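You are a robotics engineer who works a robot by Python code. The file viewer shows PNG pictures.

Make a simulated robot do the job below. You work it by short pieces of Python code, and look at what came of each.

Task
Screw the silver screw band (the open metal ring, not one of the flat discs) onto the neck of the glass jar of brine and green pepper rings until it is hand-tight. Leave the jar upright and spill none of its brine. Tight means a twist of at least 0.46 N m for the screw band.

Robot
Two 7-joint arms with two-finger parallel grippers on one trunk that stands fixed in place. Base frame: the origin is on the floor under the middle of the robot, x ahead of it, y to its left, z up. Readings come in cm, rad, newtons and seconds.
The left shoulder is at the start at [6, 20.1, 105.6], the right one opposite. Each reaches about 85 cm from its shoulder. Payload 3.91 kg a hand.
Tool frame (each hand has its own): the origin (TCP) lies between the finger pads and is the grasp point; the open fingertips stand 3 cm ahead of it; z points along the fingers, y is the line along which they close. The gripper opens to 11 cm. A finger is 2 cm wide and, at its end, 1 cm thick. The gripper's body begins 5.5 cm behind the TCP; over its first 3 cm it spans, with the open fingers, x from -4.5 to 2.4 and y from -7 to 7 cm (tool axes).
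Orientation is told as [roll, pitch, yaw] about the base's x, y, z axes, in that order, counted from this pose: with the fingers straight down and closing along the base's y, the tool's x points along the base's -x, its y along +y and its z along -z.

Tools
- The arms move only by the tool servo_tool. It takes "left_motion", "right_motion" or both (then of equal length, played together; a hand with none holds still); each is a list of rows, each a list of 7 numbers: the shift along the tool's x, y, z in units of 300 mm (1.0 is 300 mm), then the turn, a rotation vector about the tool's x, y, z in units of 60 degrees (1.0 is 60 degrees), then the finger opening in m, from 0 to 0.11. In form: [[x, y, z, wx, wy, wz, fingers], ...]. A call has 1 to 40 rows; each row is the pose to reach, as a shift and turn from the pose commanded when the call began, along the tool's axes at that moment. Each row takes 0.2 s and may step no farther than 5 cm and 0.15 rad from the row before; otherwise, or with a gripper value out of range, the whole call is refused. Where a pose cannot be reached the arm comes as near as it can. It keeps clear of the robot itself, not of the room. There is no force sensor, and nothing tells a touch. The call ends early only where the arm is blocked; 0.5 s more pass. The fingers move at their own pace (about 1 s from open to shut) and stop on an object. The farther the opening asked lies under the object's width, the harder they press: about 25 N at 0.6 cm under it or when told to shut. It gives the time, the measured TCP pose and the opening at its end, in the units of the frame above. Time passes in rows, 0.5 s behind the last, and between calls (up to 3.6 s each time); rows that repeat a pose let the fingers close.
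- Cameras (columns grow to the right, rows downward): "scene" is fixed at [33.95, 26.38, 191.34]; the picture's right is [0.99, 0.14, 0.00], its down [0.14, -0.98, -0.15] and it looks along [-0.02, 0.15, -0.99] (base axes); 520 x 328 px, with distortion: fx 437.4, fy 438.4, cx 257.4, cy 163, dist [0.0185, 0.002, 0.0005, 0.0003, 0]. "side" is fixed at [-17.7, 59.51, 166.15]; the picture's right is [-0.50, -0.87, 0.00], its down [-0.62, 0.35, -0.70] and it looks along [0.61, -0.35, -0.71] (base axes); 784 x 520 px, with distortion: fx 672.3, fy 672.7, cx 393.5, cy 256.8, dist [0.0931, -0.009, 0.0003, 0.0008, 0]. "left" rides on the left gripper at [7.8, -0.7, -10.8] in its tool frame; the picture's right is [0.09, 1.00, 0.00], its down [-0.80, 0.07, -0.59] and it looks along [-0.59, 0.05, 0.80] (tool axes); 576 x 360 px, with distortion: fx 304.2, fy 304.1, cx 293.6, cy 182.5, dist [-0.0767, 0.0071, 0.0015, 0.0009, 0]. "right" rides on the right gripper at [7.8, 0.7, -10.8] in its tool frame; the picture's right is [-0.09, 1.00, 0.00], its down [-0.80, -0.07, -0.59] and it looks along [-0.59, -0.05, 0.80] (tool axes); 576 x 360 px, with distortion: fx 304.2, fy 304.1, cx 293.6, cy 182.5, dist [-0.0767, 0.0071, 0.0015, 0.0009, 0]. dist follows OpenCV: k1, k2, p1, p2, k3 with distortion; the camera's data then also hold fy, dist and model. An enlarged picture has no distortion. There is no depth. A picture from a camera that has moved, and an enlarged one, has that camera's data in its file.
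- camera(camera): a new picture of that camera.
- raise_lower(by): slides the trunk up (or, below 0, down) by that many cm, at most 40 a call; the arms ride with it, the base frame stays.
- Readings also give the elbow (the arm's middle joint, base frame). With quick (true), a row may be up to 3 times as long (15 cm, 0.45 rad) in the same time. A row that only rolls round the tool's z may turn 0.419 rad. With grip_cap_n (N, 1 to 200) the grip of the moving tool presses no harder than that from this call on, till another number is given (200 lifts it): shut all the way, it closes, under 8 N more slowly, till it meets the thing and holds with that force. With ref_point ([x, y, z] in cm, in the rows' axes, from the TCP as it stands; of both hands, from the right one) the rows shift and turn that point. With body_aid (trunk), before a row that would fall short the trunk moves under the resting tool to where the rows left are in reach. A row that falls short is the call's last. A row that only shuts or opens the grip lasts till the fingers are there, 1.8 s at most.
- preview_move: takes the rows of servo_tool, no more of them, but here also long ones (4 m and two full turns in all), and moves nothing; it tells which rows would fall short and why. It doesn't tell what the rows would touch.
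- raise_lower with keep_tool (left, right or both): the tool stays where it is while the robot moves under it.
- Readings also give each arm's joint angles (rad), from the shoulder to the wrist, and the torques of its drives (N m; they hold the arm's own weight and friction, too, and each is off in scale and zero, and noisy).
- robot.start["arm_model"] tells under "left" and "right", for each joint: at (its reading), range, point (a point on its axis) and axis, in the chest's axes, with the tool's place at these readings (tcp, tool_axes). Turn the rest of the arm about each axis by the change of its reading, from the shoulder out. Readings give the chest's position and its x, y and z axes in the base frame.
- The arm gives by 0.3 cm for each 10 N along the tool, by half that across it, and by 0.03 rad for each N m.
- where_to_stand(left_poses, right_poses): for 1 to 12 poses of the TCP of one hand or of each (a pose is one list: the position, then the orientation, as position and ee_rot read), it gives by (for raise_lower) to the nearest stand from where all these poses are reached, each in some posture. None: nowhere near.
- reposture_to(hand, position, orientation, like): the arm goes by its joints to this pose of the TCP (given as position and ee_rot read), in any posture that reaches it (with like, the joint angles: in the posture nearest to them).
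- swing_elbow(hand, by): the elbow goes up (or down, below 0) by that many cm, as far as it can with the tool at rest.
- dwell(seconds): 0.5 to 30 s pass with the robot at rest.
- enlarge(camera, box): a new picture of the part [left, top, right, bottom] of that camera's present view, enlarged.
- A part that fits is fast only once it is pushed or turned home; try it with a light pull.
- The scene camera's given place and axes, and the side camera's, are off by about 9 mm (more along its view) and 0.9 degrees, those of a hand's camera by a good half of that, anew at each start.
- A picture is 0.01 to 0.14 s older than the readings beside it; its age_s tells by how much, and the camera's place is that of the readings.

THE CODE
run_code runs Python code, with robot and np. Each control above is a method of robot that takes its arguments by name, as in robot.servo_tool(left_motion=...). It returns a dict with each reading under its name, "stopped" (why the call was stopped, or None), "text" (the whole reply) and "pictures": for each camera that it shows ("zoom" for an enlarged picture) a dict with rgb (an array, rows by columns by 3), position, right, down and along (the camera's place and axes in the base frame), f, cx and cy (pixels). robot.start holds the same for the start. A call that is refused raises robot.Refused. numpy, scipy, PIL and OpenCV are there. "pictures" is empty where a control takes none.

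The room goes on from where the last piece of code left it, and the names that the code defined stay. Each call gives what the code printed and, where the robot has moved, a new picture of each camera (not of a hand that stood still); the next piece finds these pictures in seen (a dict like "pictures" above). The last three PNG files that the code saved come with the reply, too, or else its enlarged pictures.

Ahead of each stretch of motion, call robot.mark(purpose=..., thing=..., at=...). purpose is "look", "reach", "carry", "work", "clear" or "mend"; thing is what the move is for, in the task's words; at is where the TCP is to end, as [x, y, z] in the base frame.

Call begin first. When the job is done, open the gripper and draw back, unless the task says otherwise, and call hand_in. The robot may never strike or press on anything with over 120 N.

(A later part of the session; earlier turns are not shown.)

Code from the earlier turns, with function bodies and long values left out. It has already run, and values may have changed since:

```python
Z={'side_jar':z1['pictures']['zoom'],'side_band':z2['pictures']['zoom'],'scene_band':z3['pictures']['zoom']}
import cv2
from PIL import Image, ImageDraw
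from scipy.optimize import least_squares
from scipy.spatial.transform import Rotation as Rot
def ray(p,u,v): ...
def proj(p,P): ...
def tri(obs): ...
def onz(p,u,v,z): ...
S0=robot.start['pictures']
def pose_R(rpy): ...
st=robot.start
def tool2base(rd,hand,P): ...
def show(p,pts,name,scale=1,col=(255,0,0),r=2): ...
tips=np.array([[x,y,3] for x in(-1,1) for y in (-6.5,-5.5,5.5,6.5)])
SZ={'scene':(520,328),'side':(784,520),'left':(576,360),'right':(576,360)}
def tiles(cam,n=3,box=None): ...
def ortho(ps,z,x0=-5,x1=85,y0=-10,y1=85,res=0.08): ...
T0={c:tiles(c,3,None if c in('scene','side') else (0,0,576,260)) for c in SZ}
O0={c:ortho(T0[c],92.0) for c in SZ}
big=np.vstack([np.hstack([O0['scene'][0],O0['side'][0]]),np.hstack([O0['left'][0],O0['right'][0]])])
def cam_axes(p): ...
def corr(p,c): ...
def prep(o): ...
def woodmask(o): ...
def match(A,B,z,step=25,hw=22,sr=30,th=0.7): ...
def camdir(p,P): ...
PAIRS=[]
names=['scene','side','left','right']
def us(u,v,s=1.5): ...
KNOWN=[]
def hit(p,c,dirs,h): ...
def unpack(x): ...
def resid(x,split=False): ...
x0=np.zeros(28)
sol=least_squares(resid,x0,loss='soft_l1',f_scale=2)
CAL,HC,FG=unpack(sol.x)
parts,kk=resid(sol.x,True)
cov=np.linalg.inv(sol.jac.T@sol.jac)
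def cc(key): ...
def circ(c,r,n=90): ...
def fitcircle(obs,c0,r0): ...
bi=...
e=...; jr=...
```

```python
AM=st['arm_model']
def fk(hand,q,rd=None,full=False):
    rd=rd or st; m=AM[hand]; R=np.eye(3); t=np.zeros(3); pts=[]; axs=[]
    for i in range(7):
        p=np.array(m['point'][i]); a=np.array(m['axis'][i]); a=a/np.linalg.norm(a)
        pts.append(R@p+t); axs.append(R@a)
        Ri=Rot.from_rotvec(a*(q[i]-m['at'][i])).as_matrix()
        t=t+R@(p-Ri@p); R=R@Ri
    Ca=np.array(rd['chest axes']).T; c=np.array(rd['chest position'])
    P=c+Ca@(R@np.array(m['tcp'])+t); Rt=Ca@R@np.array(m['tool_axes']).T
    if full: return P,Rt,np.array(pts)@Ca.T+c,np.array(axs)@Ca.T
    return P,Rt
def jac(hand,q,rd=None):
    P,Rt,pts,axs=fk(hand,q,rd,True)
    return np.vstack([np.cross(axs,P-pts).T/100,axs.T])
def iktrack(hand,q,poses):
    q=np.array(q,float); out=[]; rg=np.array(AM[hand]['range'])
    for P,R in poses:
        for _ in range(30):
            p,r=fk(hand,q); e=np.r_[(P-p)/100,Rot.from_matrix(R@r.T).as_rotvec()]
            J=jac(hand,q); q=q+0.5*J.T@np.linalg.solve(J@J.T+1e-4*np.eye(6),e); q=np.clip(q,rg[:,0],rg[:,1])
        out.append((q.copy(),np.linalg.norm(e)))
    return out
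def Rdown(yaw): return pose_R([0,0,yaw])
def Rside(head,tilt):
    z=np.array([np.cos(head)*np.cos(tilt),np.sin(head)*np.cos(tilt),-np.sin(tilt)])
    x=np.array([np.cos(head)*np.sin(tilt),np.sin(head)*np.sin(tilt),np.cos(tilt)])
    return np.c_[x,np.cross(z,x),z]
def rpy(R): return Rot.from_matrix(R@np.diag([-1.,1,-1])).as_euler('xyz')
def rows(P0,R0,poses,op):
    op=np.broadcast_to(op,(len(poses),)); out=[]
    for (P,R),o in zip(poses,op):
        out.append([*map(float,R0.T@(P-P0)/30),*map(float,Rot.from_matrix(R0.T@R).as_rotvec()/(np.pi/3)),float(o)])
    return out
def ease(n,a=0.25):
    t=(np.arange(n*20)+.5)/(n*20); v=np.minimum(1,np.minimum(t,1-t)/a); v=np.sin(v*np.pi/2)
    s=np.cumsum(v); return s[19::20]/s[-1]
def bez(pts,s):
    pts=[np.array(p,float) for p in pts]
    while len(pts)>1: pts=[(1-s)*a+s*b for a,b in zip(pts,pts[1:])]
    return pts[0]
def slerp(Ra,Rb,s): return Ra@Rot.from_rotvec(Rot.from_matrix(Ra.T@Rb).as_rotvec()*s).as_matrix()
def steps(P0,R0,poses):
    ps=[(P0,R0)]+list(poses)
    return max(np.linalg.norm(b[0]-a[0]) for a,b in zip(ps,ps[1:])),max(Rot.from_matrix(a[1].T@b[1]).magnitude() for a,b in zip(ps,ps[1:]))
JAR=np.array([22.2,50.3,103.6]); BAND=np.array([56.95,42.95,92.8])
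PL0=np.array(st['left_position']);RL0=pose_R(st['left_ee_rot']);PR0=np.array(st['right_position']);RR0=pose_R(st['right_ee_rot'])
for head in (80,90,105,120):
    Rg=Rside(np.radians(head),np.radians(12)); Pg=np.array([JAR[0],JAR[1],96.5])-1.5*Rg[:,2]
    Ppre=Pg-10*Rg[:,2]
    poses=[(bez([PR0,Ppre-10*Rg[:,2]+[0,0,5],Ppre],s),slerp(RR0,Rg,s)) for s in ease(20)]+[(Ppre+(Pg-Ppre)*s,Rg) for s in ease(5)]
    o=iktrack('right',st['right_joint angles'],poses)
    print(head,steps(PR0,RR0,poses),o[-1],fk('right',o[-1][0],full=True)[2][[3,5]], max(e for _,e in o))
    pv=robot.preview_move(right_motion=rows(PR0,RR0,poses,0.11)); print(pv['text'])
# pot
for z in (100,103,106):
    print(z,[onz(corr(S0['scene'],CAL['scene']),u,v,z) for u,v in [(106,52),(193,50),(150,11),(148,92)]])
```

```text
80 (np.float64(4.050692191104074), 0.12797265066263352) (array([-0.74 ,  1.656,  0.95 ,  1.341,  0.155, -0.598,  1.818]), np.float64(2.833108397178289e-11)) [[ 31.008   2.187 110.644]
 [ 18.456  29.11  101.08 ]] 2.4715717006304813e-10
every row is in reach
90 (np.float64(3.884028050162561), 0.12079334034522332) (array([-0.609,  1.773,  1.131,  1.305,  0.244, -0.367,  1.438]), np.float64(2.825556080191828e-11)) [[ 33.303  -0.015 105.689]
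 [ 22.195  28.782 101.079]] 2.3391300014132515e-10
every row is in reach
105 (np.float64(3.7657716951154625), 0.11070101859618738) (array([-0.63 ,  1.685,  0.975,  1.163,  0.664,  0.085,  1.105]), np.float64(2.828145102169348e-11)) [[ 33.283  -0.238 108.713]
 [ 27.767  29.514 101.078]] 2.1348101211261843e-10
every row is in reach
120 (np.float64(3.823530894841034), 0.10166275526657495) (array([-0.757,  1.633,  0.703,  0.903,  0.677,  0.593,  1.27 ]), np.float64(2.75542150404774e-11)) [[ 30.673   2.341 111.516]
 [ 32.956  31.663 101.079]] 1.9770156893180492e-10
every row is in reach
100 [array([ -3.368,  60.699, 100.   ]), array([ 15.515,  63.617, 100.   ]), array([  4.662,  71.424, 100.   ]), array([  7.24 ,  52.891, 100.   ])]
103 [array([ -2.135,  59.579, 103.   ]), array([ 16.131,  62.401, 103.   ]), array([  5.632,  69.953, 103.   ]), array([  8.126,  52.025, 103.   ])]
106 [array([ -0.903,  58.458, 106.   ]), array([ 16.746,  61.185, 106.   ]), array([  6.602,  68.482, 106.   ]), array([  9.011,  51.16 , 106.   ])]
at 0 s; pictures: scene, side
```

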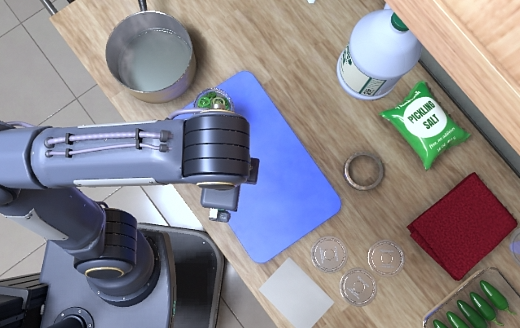

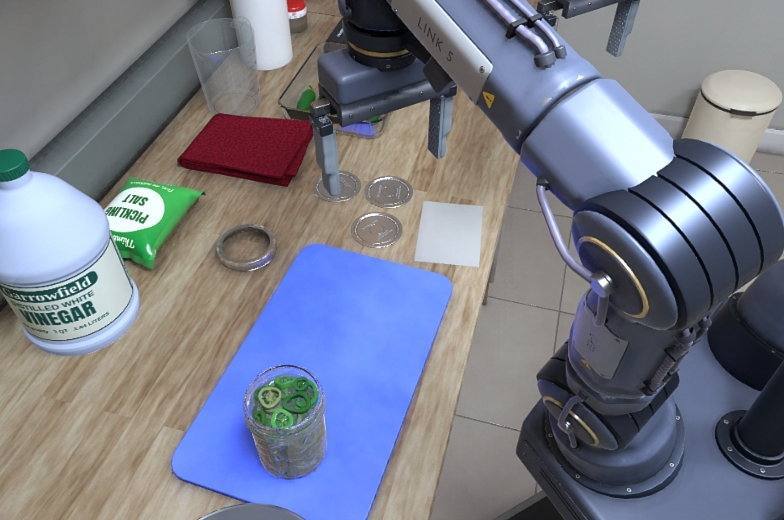

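```python
Rg=Rside(np.radians(90),np.radians(12)); Pg=np.array([JAR[0],JAR[1],96.5])-1.5*Rg[:,2]
Ppre=Pg-9.5*Rg[:,2]
N=20
posesR=[(bez([PR0,Ppre-10*Rg[:,2]+[0,0,5],Ppre],s),slerp(RR0,Rg,s)) for s in ease(N)]
YB=np.radians(115); Pb=np.array([BAND[0],BAND[1],102.0])
posesL=[(bez([PL0,[BAND[0]-3,BAND[1]-1,112],Pb],s),Rdown(YB*s)) for s in ease(N)]
print(steps(PL0,RL0,posesL),steps(PR0,RR0,posesR))
oL=iktrack('left',st['left_joint angles'],posesL); oR=iktrack('right',st['right_joint angles'],posesR)
def skel(hand,q):
    P,R,pts,_=fk(hand,q,full=True); k=[pts[1],pts[3],pts[5],P+3*R[:,2]]
    s=np.vstack([np.linspace(a,b,20) for a,b in zip(k,k[1:])])
    return np.vstack([s,P+R@[7.8,0,-10.8],P+R@[0,5,-7],P+R@[0,-5,-7]])
def gap(ql,qr): return np.linalg.norm(skel('left',ql)[:,None]-skel('right',qr)[None],axis=2).min()
for (ql,_),(qr,_) in list(zip(oL,oR))[::2]+[(oL[-1],oR[-1])]:
    print(round(gap(ql,qr),1),fk('left',ql,full=True)[2][[3,5]].round(0).tolist(),fk('right',qr,full=True)[2][[3,5]].round(0).tolist(),fk('right',qr)[0].round(0))
print(oL[-1])
Pj=np.array([JAR[0],JAR[1],105.5])
more=[(Pb+[0,0,-7.5*s],Rdown(YB)) for s in ease(4)]+[(bez([Pb+[0,0,-7.5],Pb+[0,0,10],Pj+[0,0,12],Pj],s),Rdown(YB+np.radians(80)*s)) for s in ease(16)]
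o2=iktrack('left',oL[-1][0],more); print(o2[3],o2[-1],fk('left',o2[-1][0],full=True)[2][[3,5]])
print(robot.preview_move(left_motion=rows(PL0,RL0,posesL,0.11),right_motion=rows(PR0,RR0,posesR,0.11))['text'])
```

```text
(np.float64(3.1326765768412987), 0.12263817454572253) (np.float64(3.927036175673368), 0.12079334034522332)
23.6 [[-0.0, 30.0, 137.0], [30.0, 34.0, 146.0]] [[18.0, -22.0, 137.0], [38.0, 2.0, 144.0]] [ 37.   2. 124.]
20.3 [[3.0, 31.0, 137.0], [33.0, 35.0, 144.0]] [[19.0, -21.0, 137.0], [37.0, 4.0, 141.0]] [ 35.   6. 121.]
18.1 [[7.0, 32.0, 137.0], [38.0, 37.0, 141.0]] [[20.0, -19.0, 137.0], [36.0, 7.0, 137.0]] [ 32.  12. 117.]
16.5 [[12.0, 33.0, 136.0], [43.0, 38.0, 138.0]] [[21.0, -18.0, 136.0], [34.0, 10.0, 132.0]] [ 29.  18. 114.]
14.8 [[16.0, 34.0, 135.0], [47.0, 40.0, 135.0]] [[22.0, -16.0, 135.0], [33.0, 12.0, 127.0]] [ 27.  23. 110.]
10.9 [[20.0, 34.0, 133.0], [50.0, 41.0, 132.0]] [[24.0, -14.0, 134.0], [31.0, 14.0, 121.0]] [ 25.  27. 107.]
8.6 [[23.0, 34.0, 131.0], [53.0, 42.0, 129.0]] [[27.0, -12.0, 131.0], [29.0, 15.0, 116.0]] [ 24.  31. 104.]
8.2 [[25.0, 34.0, 130.0], [55.0, 42.0, 127.0]] [[33.0, -11.0, 124.0], [26.0, 17.0, 111.0]] [ 23.  35. 102.]
9.1 [[27.0, 34.0, 128.0], [56.0, 43.0, 124.0]] [[37.0, -9.0, 114.0], [24.0, 18.0, 106.0]] [ 22.  38. 100.]
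10.1 [[27.0, 34.0, 128.0], [57.0, 43.0, 123.0]] [[37.0, -8.0, 108.0], [22.0, 19.0, 103.0]] [22. 39. 99.]
10.2 [[27.0, 34.0, 128.0], [57.0, 43.0, 123.0]] [[37.0, -7.0, 107.0], [22.0, 19.0, 103.0]] [22. 40. 99.]
(array([ 0.256,  0.71 , -0.091,  0.923, -0.276,  1.403,  1.718]), np.float64(3.588799551824408e-11))
(array([ 0.296,  0.777, -0.095,  1.036, -0.277,  1.217,  1.729]), np.float64(2.7863889205755433e-11)) (array([ 0.419, -0.142, -0.442,  1.825, -0.307,  1.188,  2.616]), np.float64(3.984782663300837e-11)) [[  1.773  29.788 137.649]
 [ 22.197  50.294 126.   ]]
every row is in reach
at 0 s; pictures: scene, side
```

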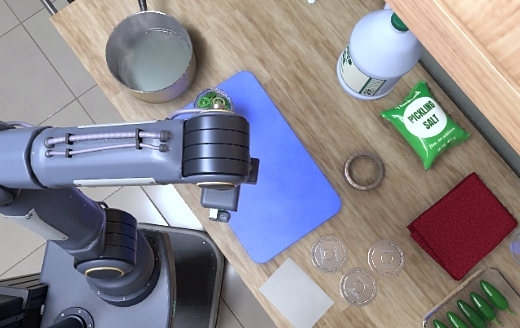

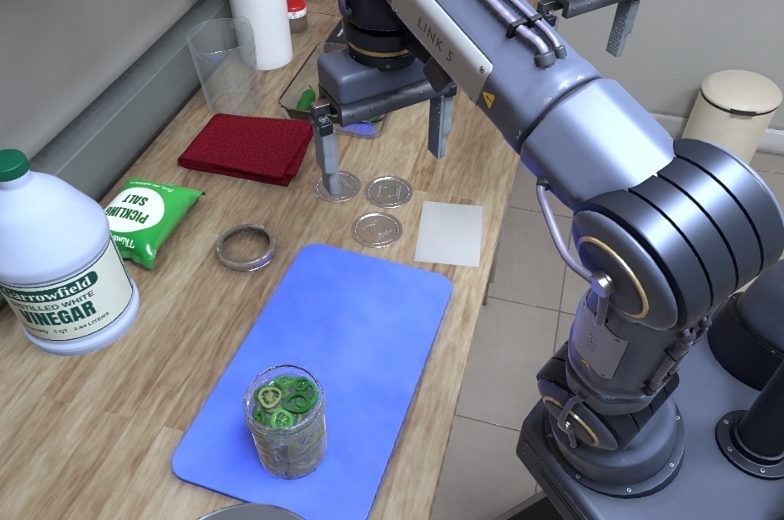

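```python
for cps in ([[36,10,106],[24,27,101.5]],[[38,12,108],[26,28,101]],[[34,8,104],[23,26,101.5]]):
    posesR=[(bez([PR0,*cps,Ppre],s),slerp(RR0,Rg,s)) for s in ease(N)]
    oR=iktrack('right',st['right_joint angles'],posesR)
    print(cps,steps(PR0,RR0,posesR),[round(float(gap(a[0],b[0])),1) for a,b in zip(oL,oR)],oR[-1])
    print(np.array([p for p,_ in posesR])[::3].round(0).tolist())
```

```text
[[36, 10, 106], [24, 27, 101.5]] (np.float64(3.282032388443554), 0.12079334034522332) [23.9, 23.5, 22.9, 22.5, 22.3, 22.6, 22.8, 21.7, 21.1, 19.5, 17.3, 15.2, 13.3, 11.6, 10.4, 9.7, 9.6, 9.8, 10.1, 10.2] (array([-0.344,  1.736,  1.199,  1.705,  0.306, -0.538,  1.284]), np.float64(3.585385529054893e-11))
[[38.0, 2.0, 123.0], [36.0, 5.0, 117.0], [34.0, 12.0, 111.0], [30.0, 19.0, 106.0], [26.0, 27.0, 102.0], [23.0, 34.0, 100.0], [22.0, 39.0, 99.0]]
[[38, 12, 108], [26, 28, 101]] (np.float64(3.2777771766396704), 0.12079334034522332) [23.9, 23.3, 22.5, 21.8, 21.3, 21.3, 21.6, 20.2, 19.5, 19.5, 17.9, 15.8, 13.9, 12.3, 11.0, 10.2, 10.0, 10.0, 10.2, 10.2] (array([-0.346,  1.731,  1.194,  1.705,  0.302, -0.536,  1.294]), np.float64(3.573417352058084e-11))
[[38.0, 2.0, 123.0], [37.0, 6.0, 118.0], [35.0, 13.0, 111.0], [31.0, 20.0, 106.0], [28.0, 28.0, 102.0], [24.0, 35.0, 100.0], [22.0, 39.0, 99.0]]
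[[34, 8, 104], [23, 26, 101.5]] (np.float64(3.3436954594963324), 0.12079334034522332) [24.0, 23.6, 23.3, 23.2, 23.4, 24.0, 24.1, 23.2, 21.5, 19.3, 17.1, 15.0, 13.0, 11.4, 10.1, 9.4, 9.4, 9.7, 10.1, 10.2] (array([-0.341,  1.744,  1.207,  1.705,  0.314, -0.541,  1.266]), np.float64(3.5997638789375555e-11))
[[38.0, 2.0, 123.0], [36.0, 5.0, 117.0], [33.0, 11.0, 110.0], [29.0, 18.0, 105.0], [25.0, 26.0, 102.0], [23.0, 34.0, 100.0], [22.0, 39.0, 99.0]]
at 0 s; pictures: none, as the robot has not moved
```

```python
Ppre=Pg-6.5*Rg[:,2]
posesR=[(bez([PR0,[38,12,108],[25,28,101],Ppre],s),slerp(RR0,Rg,s)) for s in ease(N)]
print(steps(PR0,RR0,posesR))
mL=rows(PL0,RL0,posesL,0.11); mR=rows(PR0,RR0,posesR,0.11)
pv=robot.preview_move(left_motion=mL,right_motion=mR); print(pv['text'])
def brief(r):
    print({k:v for k,v in r.items() if k not in('text','pictures','chest axes')})
if 'every row is in reach' in pv['text']:
    robot.mark(purpose='reach',thing='silver screw band (left hand) and glass jar (right hand)',at=[float(BAND[0]),float(BAND[1]),102.0])
    r1=robot.servo_tool(left_motion=mL,right_motion=mR); brief(r1)
    CMD={'left':posesL[-1],'right':posesR[-1]}
    print(CMD['left'][0],rpy(CMD['left'][1]),CMD['right'][0],rpy(CMD['right'][1]))
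```

```text
(np.float64(3.3139462541035263), 0.12079334034522332)
every row is in reach
{'stopped': None, 'time': 5.2, 'left_position': [56.94, 42.92, 102.05], 'left_ee_rot': [0.003, 0.002, 2.004], 'left_opening': 10.98, 'left_joint angles': [0.236, 0.703, -0.12, 0.937, -0.257, 1.396, 1.71], 'left_joint torques': [-6.55, -16.04, 1.23, -5.3, -0.11, -0.07, 0.04], 'left_elbow': [27.21, 33.91, 128.2], 'right_position': [22.27, 42.4, 98.22], 'right_ee_rot': [-0.007, 1.358, -1.577], 'right_opening': 11.01, 'right_joint angles': [-0.417, 1.751, 1.187, 1.599, 0.293, -0.497, 1.311], 'right_joint torques': [-3.93, -15.78, 6.73, -0.11, -0.4, 0.41, -0.04], 'right_elbow': [36.61, -5.48, 104.99], "left joints allow a turn about the tool's z of": [4.887, -1.396], "right joints allow a turn about the tool's z of": [2.269, -4.712], 'trunk travel left (down, up)': [-50.0, 9.0], 'chest position': [0.21, 0.2, 105.76]}
[ 56.95  42.95 102.  ] [0.    0.    2.007] [22.2   42.475 98.163] [ 0.     1.361 -1.571]
at 5 s; pictures: scene, right, left, side
```

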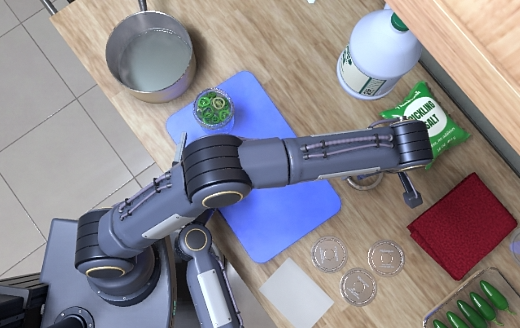

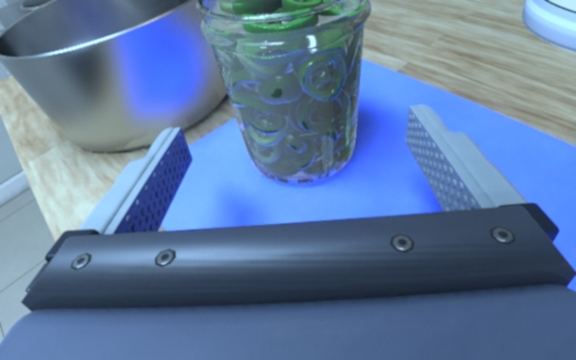

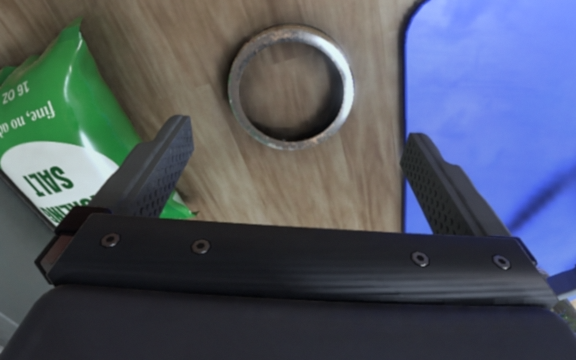

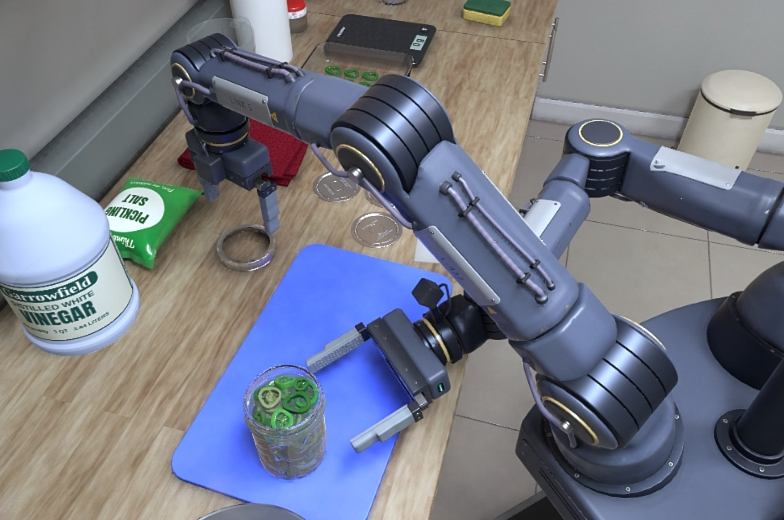

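```python
S1=dict(seen)
T1={'left':tiles('left',3,(0,0,576,240)),'right':tiles('right',3,(0,0,576,220))}
O1={c:ortho([corr(p,CAL[c]) for p in T1[c]],HC) for c in T1}
O0c={c:ortho([corr(p,CAL[c]) for p in T0[c]],HC) for c in T0}
for a in ('scene','side','left'):
    for b in ('left','right'):
        m=match(O0c[a],O1[b],HC,step=16,sr=14)
        print(a,b,len(m),np.median(m[:,1]-m[:,0],axis=0) if len(m) else '')
        if len(m)>5: PAIRS.append((a,S0[a],camdir(corr(S0[a],CAL[a]),m[:,0]),b,S1[b],camdir(corr(S1[b],CAL[b]),m[:,1])))
Z['side_fr1']=robot.enlarge(camera='side',box=[280,310,460,470])['pictures']['zoom']
Z['left_band1']=robot.enlarge(camera='left',box=[190,15,400,160])['pictures']['zoom']
Z['right_jar1']=robot.enlarge(camera='right',box=[130,0,440,195])['pictures']['zoom']
Z['scene_jar1']=robot.enlarge(camera='scene',box=[172,80,259,135])['pictures']['zoom']
tp=np.array([[x,y,3] for x in(-.97,.97) for y in (-5.6,5.6)])
show(cc('side_fr1'),tool2base(r1,'right',tp),'a.png',1.5)
print(proj(cc('side_fr1'),tool2base(r1,'right',tp))*1.5)
show(cc('left_band1'),np.vstack([circ(BAND,3.58),circ(BAND,4.3)]),'b.png',2,r=1.5)
show(cc('right_jar1'),np.vstack([circ(JAR,4.1),circ([JAR[0],JAR[1],92],3.7)]),'c.png',2,r=1.5)
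```

```text
scene left 121 [ 0.09  -0.087  0.   ]
scene right 207 [0.259 0.616 0.   ]
side left 76 [ 0.158 -0.134  0.   ]
side right 192 [0.258 0.68  0.   ]
left left 75 [ 0.152 -0.109  0.   ]
left right 167 [0.256 0.711 0.   ]
[[502.284 672.345]
 [295.41  313.275]
 [482.543 638.821]
 [273.465 275.864]]
at 5 s; pictures: a.png, b.png, c.png
```

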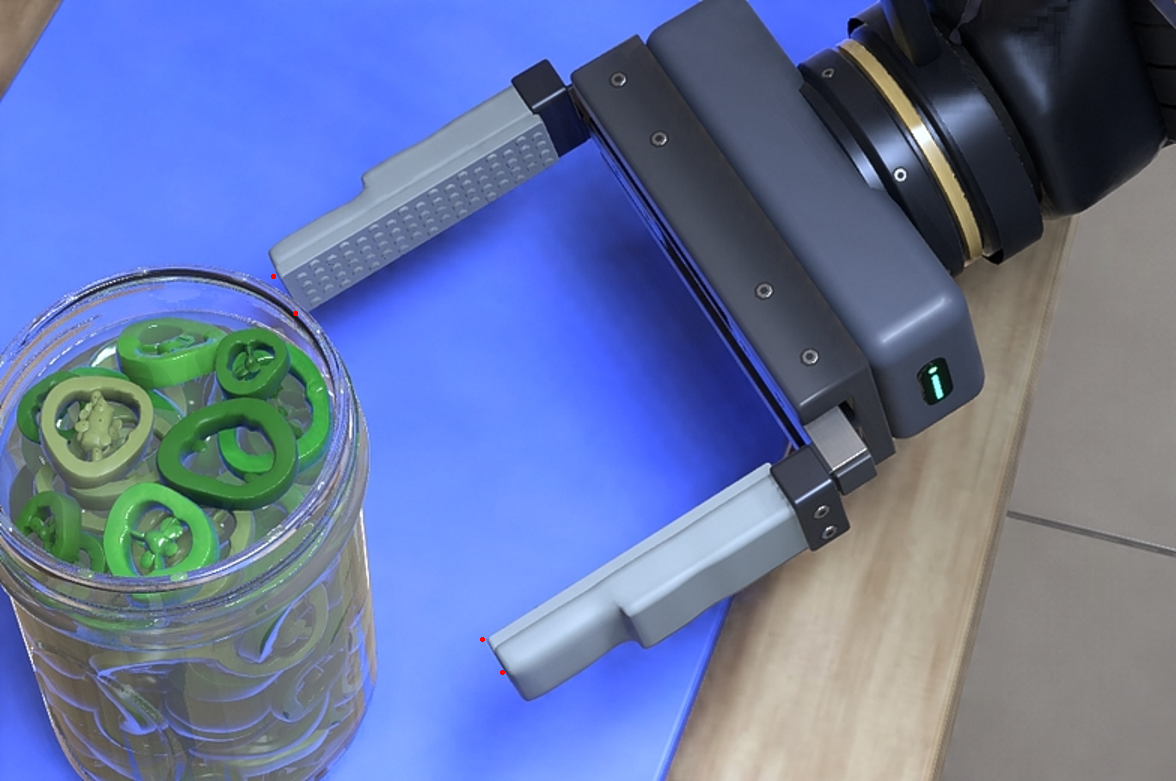

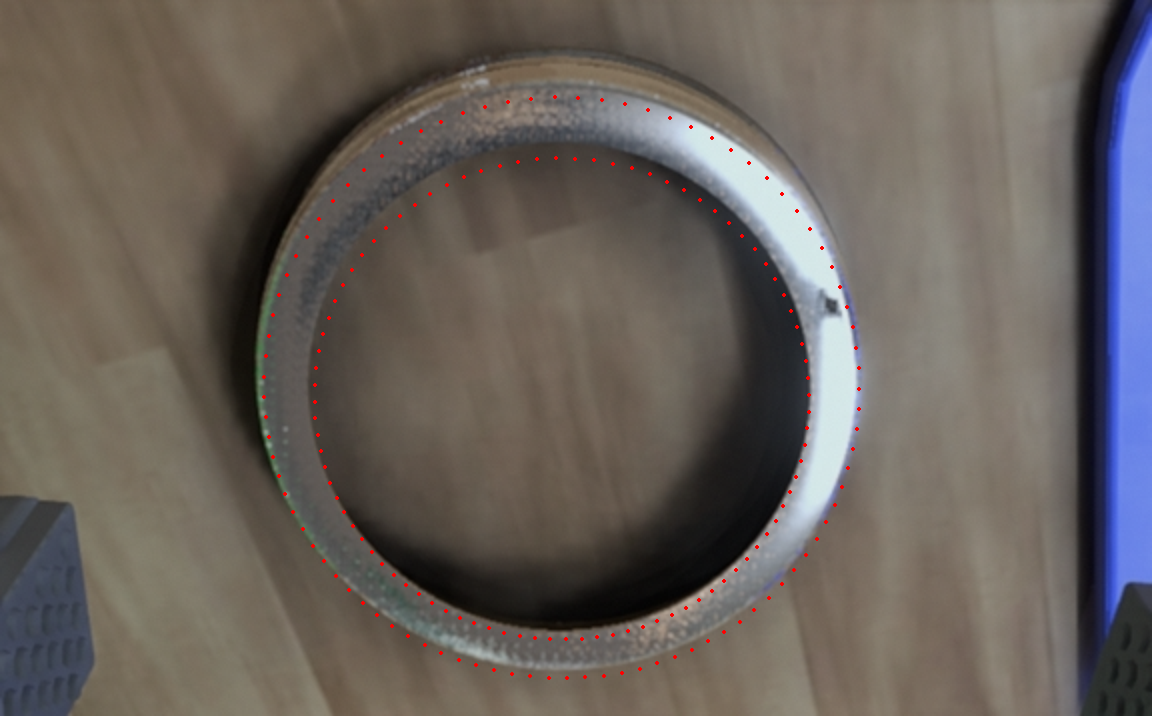

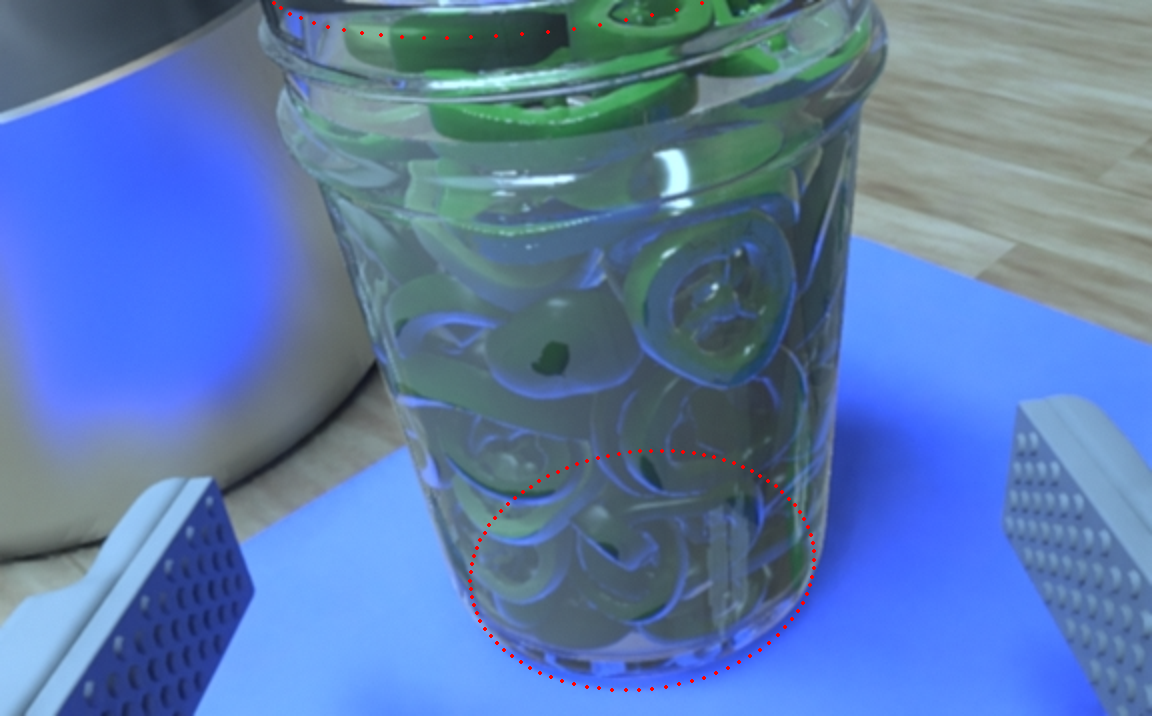

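```python
for uv,s in [((488,639),(1,-1)),((280,275),(1,1))]: KNOWN.append(('side',Z['side_fr1'],us(*uv),'right',r1,s))
def views():
    V=[]
    for a,pa,da,b,pb,db in PAIRS:
        for n,p in ((a,pa),(b,pb)):
            if n in('left','right'):
                k=(n,tuple(np.round(p['position'],2)))
                if k not in V: V.append(k)
    return V
def bundle(x_init=None):
    V=views()
    def getc(x,C,n,p):
        k=(n,tuple(np.round(p['position'],2)))
        if k in V:
            i=V.index(k); return C[n]+x[28+6*i:34+6*i]
        return C[n]
    def res(x,split=False):
        C,h,fg=unpack(x); r=[];parts=[]
        for a,pa,da,b,pb,db in PAIRS:
            A=hit(pa,getc(x,C,a,pa),da,h); B=hit(pb,getc(x,C,b,pb),db,h); e=(A-B)[:,:2]
            w=np.minimum(1,np.minimum(abs((da@cam_axes(pa).T)[:,2]),abs((db@cam_axes(pb).T)[:,2]))/0.7)
            parts.append(e); r.append((e*w[:,None]).ravel()/0.05/max(1,np.sqrt(len(e)/25)))
        kk=[]
        for cam,p,uv,hand,rd,s in KNOWN:
            P=tool2base(rd,hand,[s[0]*(1+fg[0]),s[1]*(rd[hand+'_opening']/2+fg[1]),3+fg[2]])
            q=corr(p,C[cam]); e=(proj(q,P)[0]-uv)/q['f']*np.linalg.norm(P[0]-q['position'])
            kk.append(e); r.append(e/(0.025 if cam==hand else 0.07))
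        for n in names:
            k=1 if n in('scene','side') else 0.55
            r.append(C[n]/np.array([.5,.5,.9,.009,.009,.009])/k)
        r.append(fg/np.array([.05,.08,.08]))
        r.append((x[28:].reshape(-1,6)/np.array([.04,.04,.04,.002,.002,.002])).ravel())
        if split: return parts,np.array(kk)
        return np.concatenate(r)
    x0=np.zeros(28+6*len(V)); x0[:28]=sol.x[:28]
    s=least_squares(res,x0,loss='soft_l1',f_scale=2,x_scale='jac')
    parts,kk=res(s.x,True)
    print([round(float(np.median(np.linalg.norm(e,axis=1))),3) for e in parts]); print(kk.round(2).tolist())
    print('sd',np.sqrt(np.diag(np.linalg.inv(s.jac.T@s.jac)))[:28])
    return s,{k:s.x[28+6*i:34+6*i] for i,k in enumerate(V)}
sol,VC=bundle(); CAL,HC,FG=unpack(sol.x); print(CAL,HC,FG,VC)
def cc(key):
    n=key.split('_')[0]; p=Z[key]
    return corr(p,CAL[n]+VC.get((n,tuple(np.round(p['position'],2))),0))
bi,e=fitcircle([(cc('side_band'),[(230,272),(505,232),(388,156),(345,347)]),
                (cc('scene_band'),[(182,166),(329,166),(255,93),(255,239)]),
                (cc('left_band'),[(178,222),(408,205),(300,128)]),
                (cc('left_band1'),[us(*u,2) for u in [(309,395),(809,385),(560,143),(560,629)]])],[55,43,93],3.5)
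print('band inner',bi,e)
print('pepper pale',tri([(cc('side_jar'),322,180),(cc('scene_jar'),265,160),(cc('left_jar'),355,48)]))
show(cc('scene_jar1'),np.vstack([circ(JAR,4.1)]),'a.png',2,r=1.5)
show(cc('side_jar'),np.vstack([circ(JAR,4.1)]),'b.png',2,r=1.5)
show(cc('left_band1'),np.vstack([circ(bi[:3],bi[3]),circ(bi[:3],4.3),circ([bi[0],bi[1],HC+.1],4.4)]),'c.png',2,r=1.5)
```

```text
[0.027, 0.038, 0.05, 0.032, 0.025, 0.064, 0.115, 0.031, 0.061, 0.032, 0.06, 0.031]
[[-0.01, 0.0], [0.02, -0.02], [0.0, 0.02], [-0.01, 0.01], [-0.02, -0.0], [0.0, -0.01], [-0.0, 0.01], [-0.0, 0.07], [-0.05, -0.11], [-0.04, -0.05], [-0.1, -0.03], [-0.17, 0.15], [-0.17, 0.14]]
sd [0.225 0.18  0.163 0.002 0.002 0.001 0.1   0.086 0.133 0.001 0.001 0.001 0.042 0.058 0.074 0.004 0.002 0.001 0.035 0.04  0.073 0.002 0.002 0.001
 0.076 0.01  0.025 0.053]
{'scene': array([-0.431,  0.349,  0.254,  0.003,  0.013,  0.011]), 'side': array([ 0.248,  0.28 ,  0.46 , -0.007, -0.004, -0.005]), 'left': array([-0.082, -0.021, -0.083, -0.022, -0.005,  0.003]), 'right': array([ 0.087,  0.079,  0.408, -0.015, -0.015,  0.009])} 91.53459543545164 [-0.024  0.08   0.016] {('left', (np.float64(21.31), np.float64(33.06), np.float64(136.73))): array([ 0.065,  0.004,  0.002,  0.011, -0.005,  0.001]), ('right', (np.float64(30.14), np.float64(2.31), np.float64(134.75))): array([ 0.504, -0.044,  0.041,  0.003,  0.002, -0.001]), ('left', (np.float64(60.69), np.float64(35.91), np.float64(112.84))): array([-0.046, -0.045, -0.026, -0.013,  0.004, -0.002]), ('right', (np.float64(22.96), np.float64(33.41), np.float64(108.03))): array([-0.023, -0.092, -0.043,  0.   , -0.001,  0.001])}
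band inner [56.815 43.089 93.01   3.581] [-0.001  0.024  0.026 -0.049  0.034 -0.066  0.014 -0.036 -0.045  0.085  0.014  0.007 -0.017  0.072 -0.061]
pepper pale (array([ 23.04 ,  51.423, 103.344]), [0.05, 0.16, 0.12])
at 5 s; pictures: a.png, b.png, c.png
```

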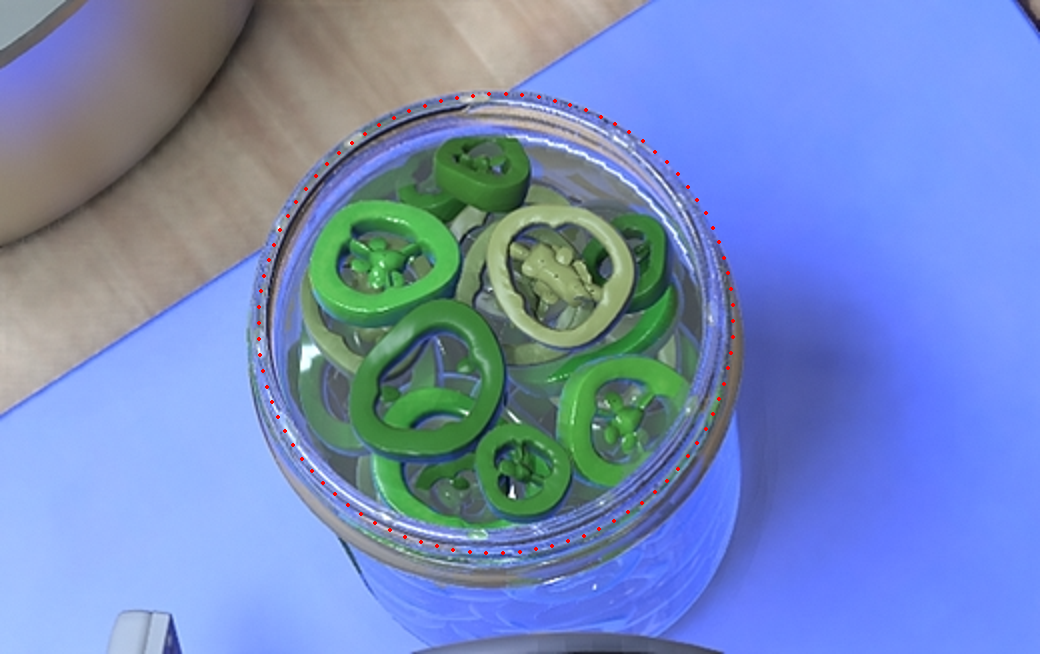

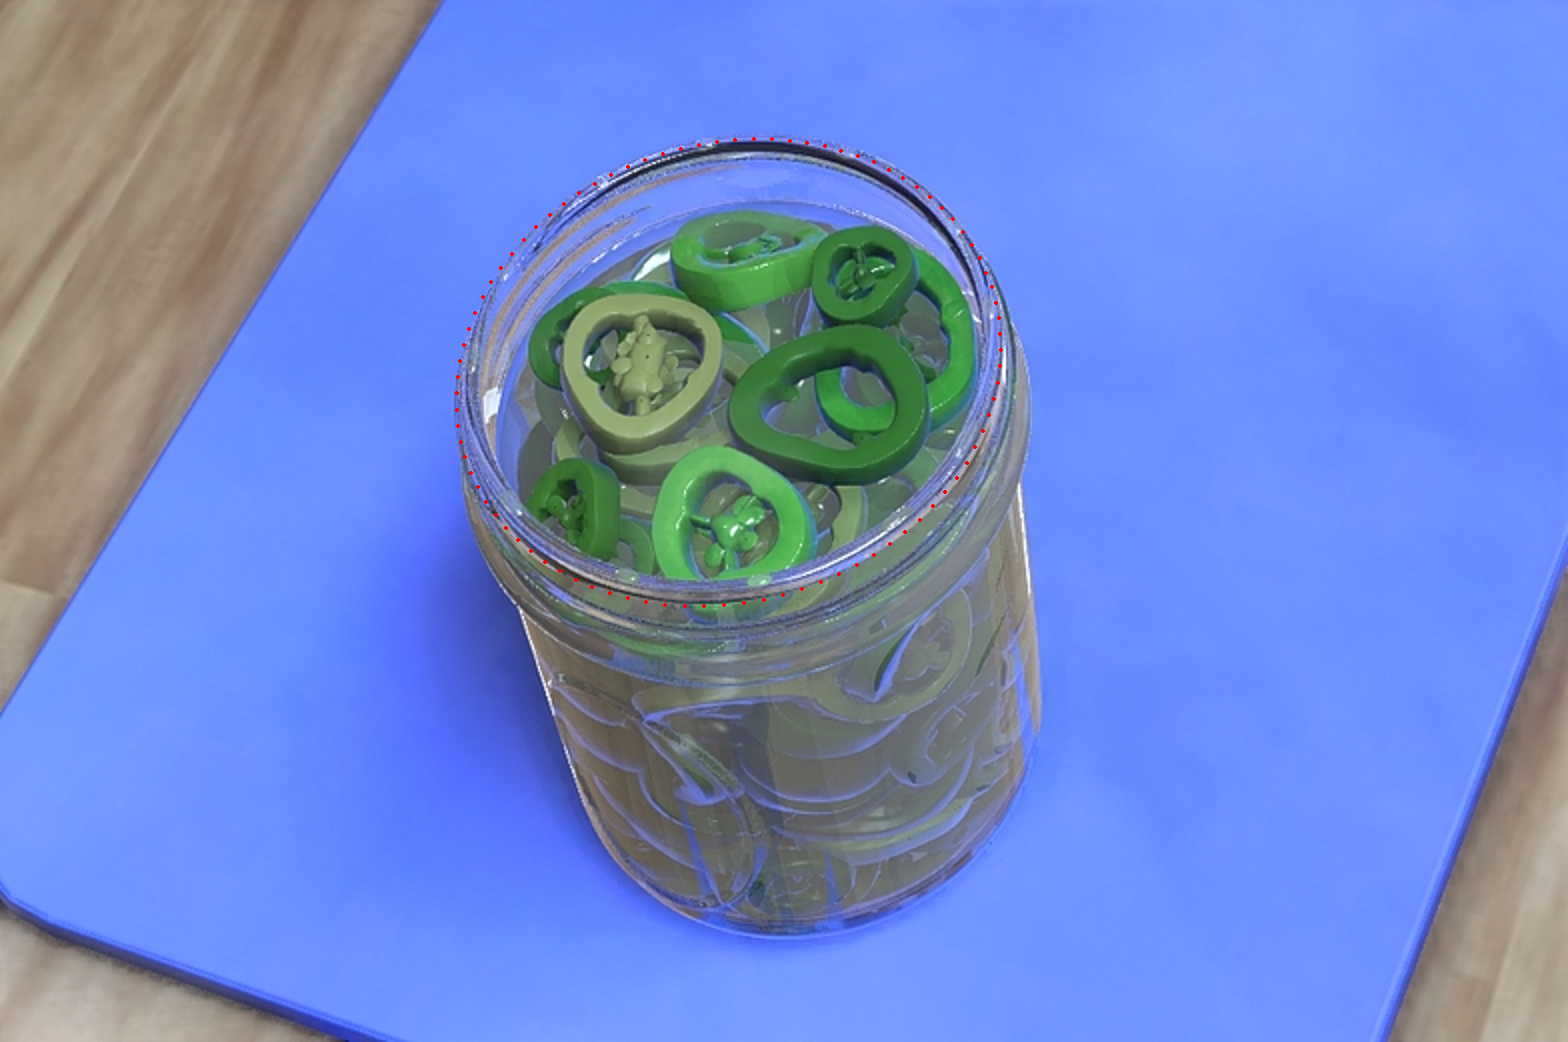

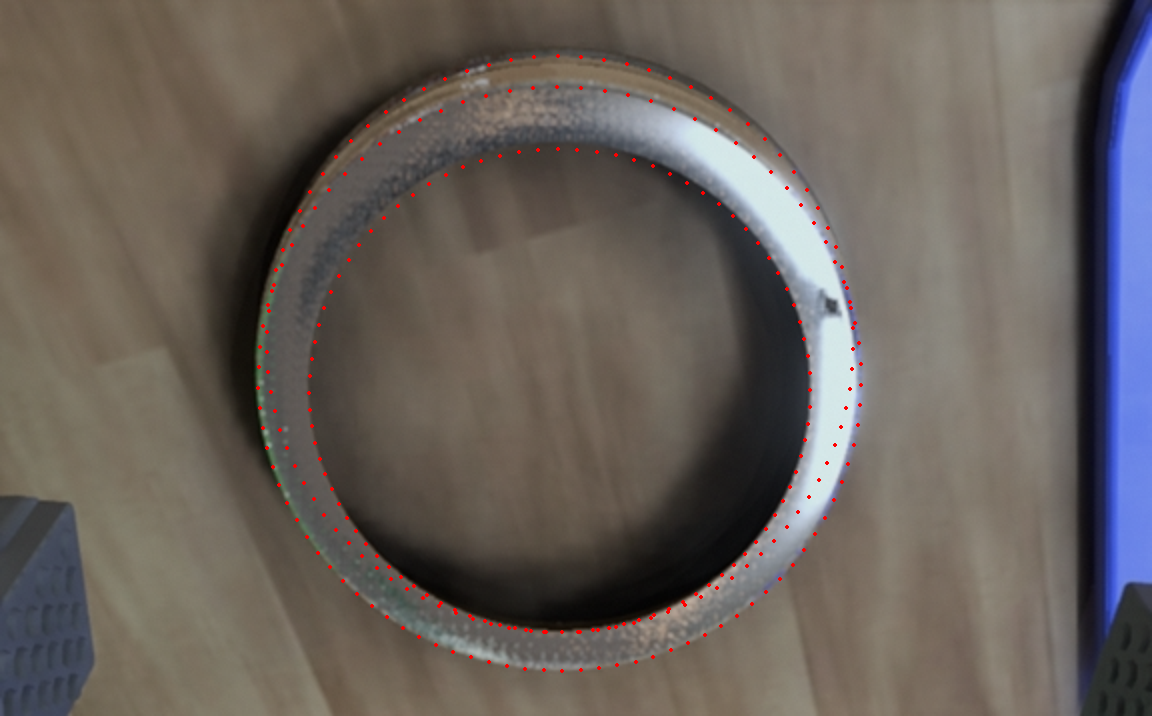

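```python
for rd,S in ((st,S0),(r1,S1),(r1,r1['pictures'])):
    for h in ('left','right'):
        R=pose_R(rd[h+'_ee_rot']); p=S[h]
        print(h,R.T@(p['position']-rd[h+'_position']),(R.T@cam_axes(p)).T.ravel(),p['age_s'])
for k in ('left_band','left_f1','left_band1','right_f1','right_jar1'): print(k,Z[k]['position'],Z[k]['along'],Z[k]['right'])
print([tuple(p['position']) for p in T1['left'][:3]])
print(r1['text'])
```

```text
left [  7.781  -0.85  -10.674] [ 0.088  0.996  0.001 -0.801  0.071 -0.594 -0.592  0.052  0.805] 0.044
right [  7.561   0.801 -10.802] [-0.089  0.996  0.001 -0.801 -0.071 -0.595 -0.593 -0.054  0.804] 0.022
left [  7.958  -0.429 -10.775] [ 0.088  0.996 -0.    -0.801  0.071 -0.594 -0.592  0.053  0.804] 0.021
right [  7.691   0.67  -10.86 ] [-0.088  0.996  0.003 -0.801 -0.068 -0.594 -0.592 -0.055  0.804] 0.033
Traceback (most recent call last):
  File "code14", line 4, in <module>
    R=pose_R(rd[h+'_ee_rot']); p=S[h]
                                 ~^^^
KeyError: 'left'
at 5 s; pictures: none, as the robot has not moved
```

```python
MOUNT={'left':(np.array([7.8,-.7,-10.8]),np.array([[0.088,0.996,0.],[-0.801,0.071,-0.594],[-0.592,0.053,0.804]]).T),
       'right':(np.array([7.8,.7,-10.8]),np.array([[-0.088,0.996,0.],[-0.801,-0.071,-0.594],[-0.592,-0.053,0.804]]).T)}
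READ={}
def vkey(n,p): return (n,tuple(float(v) for v in np.round(p['position'],2)))
def reg(rd,S):
    for h in ('left','right'):
        if h in S: READ[vkey(h,S[h])]=rd
reg(st,S0); reg(r1,S1)
def byread(n,p):
    if n not in MOUNT: return p
    rd=READ[vkey(n,p)]; R=pose_R(rd[n+'_ee_rot']); q=dict(p)
    q['position']=np.array(rd[n+'_position'])+R@MOUNT[n][0]
    return q
def bundle(mode,sp=.04,sr=.002,verbose=True):
    V=list(READ.keys())
    fx=(lambda n,p:byread(n,p)) if mode=='read' else (lambda n,p:p)
    PP=[(a,fx(a,pa),da,b,fx(b,pb),db,vkey(a,pa),vkey(b,pb)) for a,pa,da,b,pb,db in PAIRS]
    KK=[(cam,fx(cam,p),uv,hand,rd,s) for cam,p,uv,hand,rd,s in KNOWN]
    def getc(x,C,n,k):
        if k in V:
            i=V.index(k); return C[n]+x[28+6*i:34+6*i]
        return C[n]
    def res(x,split=False):
        C,h,fg=unpack(x); r=[];parts=[]
        for a,pa,da,b,pb,db,ka,kb in PP:
            A=hit(pa,getc(x,C,a,ka),da,h); B=hit(pb,getc(x,C,b,kb),db,h); e=(A-B)[:,:2]
            w=np.minimum(1,np.minimum(abs((da@cam_axes(pa).T)[:,2]),abs((db@cam_axes(pb).T)[:,2]))/0.7)
            parts.append(e); r.append((e*w[:,None]).ravel()/0.05/max(1,np.sqrt(len(e)/25)))
        kk=[]
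        for cam,p,uv,hand,rd,s in KK:
            P=tool2base(rd,hand,[s[0]*(1+fg[0]),s[1]*(rd[hand+'_opening']/2+fg[1]),3+fg[2]])
            q=corr(p,C[cam]); e=(proj(q,P)[0]-uv)/q['f']*np.linalg.norm(P[0]-q['position'])
            kk.append(e); r.append(e/(0.025 if cam==hand else 0.07))
        for n in names:
            k=1 if n in('scene','side') else 0.55
            r.append(C[n]/np.array([.5,.5,.9,.009,.009,.009])/k)
        r.append(fg/np.array([.05,.08,.08]))
        r.append((x[28:].reshape(-1,6)/np.array([sp,sp,sp,sr,sr,sr])).ravel())
        if split: return parts,np.array(kk)
        return np.concatenate(r)
    x0=np.zeros(28+6*len(V)); x0[24]=91.3
    s=least_squares(res,x0,loss='soft_l1',f_scale=2,x_scale='jac')
    parts,kk=res(s.x,True)
    vc={k:s.x[28+6*i:34+6*i] for i,k in enumerate(V)}
    if verbose:
        print(mode,'cost',s.cost,[round(float(np.median(np.linalg.norm(e,axis=1))),3) for e in parts]); print(kk.round(2).tolist())
        print(unpack(s.x)); print(vc)
    return s,vc
sA,vA=bundle('read'); sB,vB=bundle('given')
for a,pa,da,b,pb,db in PAIRS[6:7]:
    C,h,fg=unpack(sA.x)
    A=hit(byread(a,pa),C[a],da,h);B=hit(byread(b,pb),C[b]+vA[vkey(b,pb)],db,h)
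    print(np.c_[A[:,:2],(A-B)[:,:2]][::4])
```

```text
read cost 2188.162462367458 [0.026, 0.038, 0.045, 0.032, 0.024, 0.066, 0.111, 0.032, 0.055, 0.034, 0.059, 0.034]
[[-0.01, 0.01], [0.02, -0.02], [-0.01, 0.02], [-0.02, 0.01], [-0.02, -0.0], [-0.0, -0.01], [0.01, 0.01], [0.0, 0.08], [-0.01, -0.09], [-0.01, -0.03], [-0.05, -0.02], [-0.14, 0.05], [-0.11, 0.05]]
({'scene': array([-0.564,  0.393,  0.028,  0.004,  0.015,  0.009]), 'side': array([ 0.332,  0.326,  0.181, -0.007, -0.006, -0.005]), 'left': array([-0.2  , -0.135, -0.   , -0.023, -0.007,  0.003]), 'right': array([ 0.209,  0.241,  0.553, -0.016, -0.015,  0.009])}, np.float64(91.34514667801294), array([-0.022,  0.092,  0.057]))
{('left', (21.31, 33.06, 136.73)): array([ 0.073,  0.016,  0.023,  0.011, -0.002,  0.001]), ('right', (30.14, 2.31, 134.75)): array([ 0.468, -0.026,  0.073,  0.001,  0.002, -0.001]), ('left', (60.69, 35.91, 112.84)): array([-0.   , -0.078, -0.118, -0.01 ,  0.01 , -0.001]), ('right', (22.96, 33.41, 108.03)): array([-0.062, -0.085, -0.039,  0.001, -0.002, -0.   ])}
given cost 2177.867923956 [0.027, 0.038, 0.05, 0.032, 0.025, 0.064, 0.115, 0.031, 0.061, 0.032, 0.06, 0.031]
[[-0.01, 0.0], [0.02, -0.02], [0.0, 0.02], [-0.01, 0.01], [-0.02, -0.0], [0.0, -0.01], [-0.0, 0.01], [-0.0, 0.07], [-0.05, -0.11], [-0.04, -0.05], [-0.1, -0.03], [-0.17, 0.15], [-0.17, 0.14]]
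({'scene': array([-0.431,  0.349,  0.254,  0.003,  0.013,  0.011]), 'side': array([ 0.248,  0.28 ,  0.46 , -0.007, -0.004, -0.005]), 'left': array([-0.082, -0.021, -0.083, -0.022, -0.005,  0.003]), 'right': array([ 0.087,  0.079,  0.408, -0.015, -0.015,  0.009])}, np.float64(91.53459461660657), array([-0.024,  0.08 ,  0.016]))
{('left', (21.31, 33.06, 136.73)): array([ 0.065,  0.004,  0.002,  0.011, -0.005,  0.001]), ('right', (30.14, 2.31, 134.75)): array([ 0.504, -0.044,  0.041,  0.003,  0.002, -0.001]), ('left', (60.69, 35.91, 112.84)): array([-0.046, -0.045, -0.026, -0.013,  0.004, -0.002]), ('right', (22.96, 33.41, 108.03)): array([-0.023, -0.092, -0.043,  0.   , -0.001,  0.001])}
[[56.67  55.559 -0.125  0.086]
 [55.395 54.268 -0.023 -0.016]
 [50.284 52.948 -0.239  0.214]
 [55.399 52.989 -0.044  0.007]
 [47.733 51.649 -0.138  0.162]
 [52.846 51.689 -0.042  0.009]
 [57.964 51.73  -0.08   0.054]
 [46.462 50.361  0.04   0.004]
 [51.573 50.401 -0.052  0.025]
 [56.688 50.441  0.005 -0.052]
 [46.467 49.083  0.02   0.024]
 [51.578 49.122 -0.071  0.043]
 [49.027 47.825 -0.064  0.059]
 [55.419 47.873  0.48  -0.356]
 [60.537 47.912 -0.043  0.069]
 [47.756 46.538 -0.071  0.06 ]
 [52.866 46.576  0.638 -0.337]
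 [57.982 46.614  0.205 -0.337]
 [63.103 46.652  0.121 -0.069]
 [49.038 45.271 -0.116  0.101]
 [54.149 45.308  0.655 -0.222]
 [59.266 45.345  0.149 -0.194]
 [64.388 45.382 -0.084  0.082]
 [49.044 43.994 -0.082  0.11 ]
 [59.271 44.067  0.062  0.024]
 [64.392 44.103 -0.095  0.07 ]
 [59.275 42.789  0.012 -0.039]
 [64.396 42.825  0.242 -0.268]
 [60.559 41.52   0.07  -0.033]
 [59.284 40.233 -0.007 -0.033]
 [54.179 37.646 -0.091  0.182]]
at 5 s; pictures: none, as the robot has not moved
```

```python
def ransac_pair(pr,th=0.07):
    a,pa,da,b,pb,db=pr
    A=hit(pa,CAL0[a],da,91.3)[:,:2]; B=hit(pb,CAL0[b],db,91.3)[:,:2]
    Hm,inl=cv2.findHomography(A,B,cv2.RANSAC,th,maxIters=5000)
    k=inl.ravel()>0
    return (a,pa,da[k],b,pb,db[k]),A,k
CAL0={'scene':np.array([0.39,-0.048,-0.427,-0.002,0.005,0.016]),'side':np.array([-0.182,0.284,0.032,-0.008,0.002,-0.004]),'left':np.array([0.087,0.26,-0.13,-0.005,-0.016,0.006]),'right':np.array([0.077,0.193,0.37,-0.009,-0.014,0.01])}
PAIRS_RAW=list(PAIRS); PAIRS=[]
for pr in PAIRS_RAW:
    q,A,k=ransac_pair(pr); PAIRS.append(q); print(pr[0],pr[3],len(k),k.sum(),A[k].min(0),A[k].max(0))
sA,vA=bundle('read'); sB,vB=bundle('given')
```

```text
scene side 226 194 [28.429 12.055] [72.513 77.249]
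scene left 191 150 [24.355 16.582] [64.279 81.135]
scene right 52 41 [45.893 12.055] [70.195 46.461]
side left 207 163 [26.457 -0.661] [64.176 77.188]
side right 70 59 [48.378 -4.596] [68.141 31.287]
left right 44 26 [39.704 -7.343] [62.652 38.094]
scene left 121 57 [45.238 42.46 ] [66.979 55.249]
scene right 207 185 [-2.076 50.116] [47.79  76.986]
side left 76 52 [45.101 43.74 ] [68.091 55.239]
side right 192 180 [32.329 53.964] [48.939 76.966]
left left 75 46 [45.186 43.685] [64.342 55.177]
left right 167 158 [32.415 53.9  ] [47.737 76.88 ]
read cost 74.33257073761865 [0.018, 0.015, 0.03, 0.021, 0.026, 0.025, 0.012, 0.024, 0.016, 0.021, 0.009, 0.022]
[[-0.0, 0.01], [0.02, -0.02], [-0.02, 0.0], [-0.01, -0.0], [-0.02, -0.0], [-0.01, -0.03], [0.01, -0.01], [0.01, 0.05], [-0.01, -0.03], [-0.02, 0.02], [0.01, 0.01], [-0.03, -0.08], [-0.01, -0.03]]
({'scene': array([-0.097,  0.387, -0.753,  0.002,  0.012,  0.012]), 'side': array([ 0.044,  0.292, -0.345, -0.007, -0.002, -0.005]), 'left': array([-0.135,  0.166, -0.069, -0.008, -0.011,  0.005]), 'right': array([ 0.195,  0.307,  0.481, -0.015, -0.015,  0.01 ])}, np.float64(91.02620509635602), array([-0.028,  0.105, -0.01 ]))
{('left', (21.31, 33.06, 136.73)): array([ 0.004,  0.026,  0.003, -0.001, -0.002, -0.   ]), ('right', (30.14, 2.31, 134.75)): array([ 0.037,  0.015,  0.039, -0.001, -0.   , -0.002]), ('left', (60.69, 35.91, 112.84)): array([ 0.017, -0.012, -0.067, -0.   ,  0.001,  0.001]), ('right', (22.96, 33.41, 108.03)): array([-0.025, -0.002,  0.019, -0.001, -0.001,  0.001])}
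given cost 75.9291696991871 [0.02, 0.017, 0.032, 0.022, 0.024, 0.027, 0.012, 0.022, 0.018, 0.019, 0.011, 0.02]
[[-0.0, 0.01], [0.02, -0.01], [-0.0, -0.0], [0.01, -0.0], [-0.02, -0.0], [-0.0, -0.02], [0.0, -0.01], [0.0, 0.05], [-0.06, -0.07], [-0.06, -0.02], [-0.04, -0.02], [-0.05, 0.01], [-0.06, 0.06]]
({'scene': array([ 0.018,  0.286, -0.536,  0.001,  0.009,  0.013]), 'side': array([-0.069,  0.258, -0.054, -0.007,  0.   , -0.005]), 'left': array([ 0.007,  0.275, -0.15 , -0.007, -0.011,  0.005]), 'right': array([ 0.072,  0.158,  0.327, -0.015, -0.015,  0.011])}, np.float64(91.21196768087817), array([-0.03 ,  0.087, -0.073]))
{('left', (21.31, 33.06, 136.73)): array([-0.018,  0.012, -0.023, -0.   , -0.003, -0.   ]), ('right', (30.14, 2.31, 134.75)): array([ 0.039, -0.003,  0.007,  0.001, -0.   , -0.002]), ('left', (60.69, 35.91, 112.84)): array([-0.061,  0.019,  0.008, -0.002, -0.002,  0.001]), ('right', (22.96, 33.41, 108.03)): array([ 0.007, -0.008,  0.014, -0.002,  0.001,  0.002])}
at 5 s; pictures: none, as the robot has not moved
```

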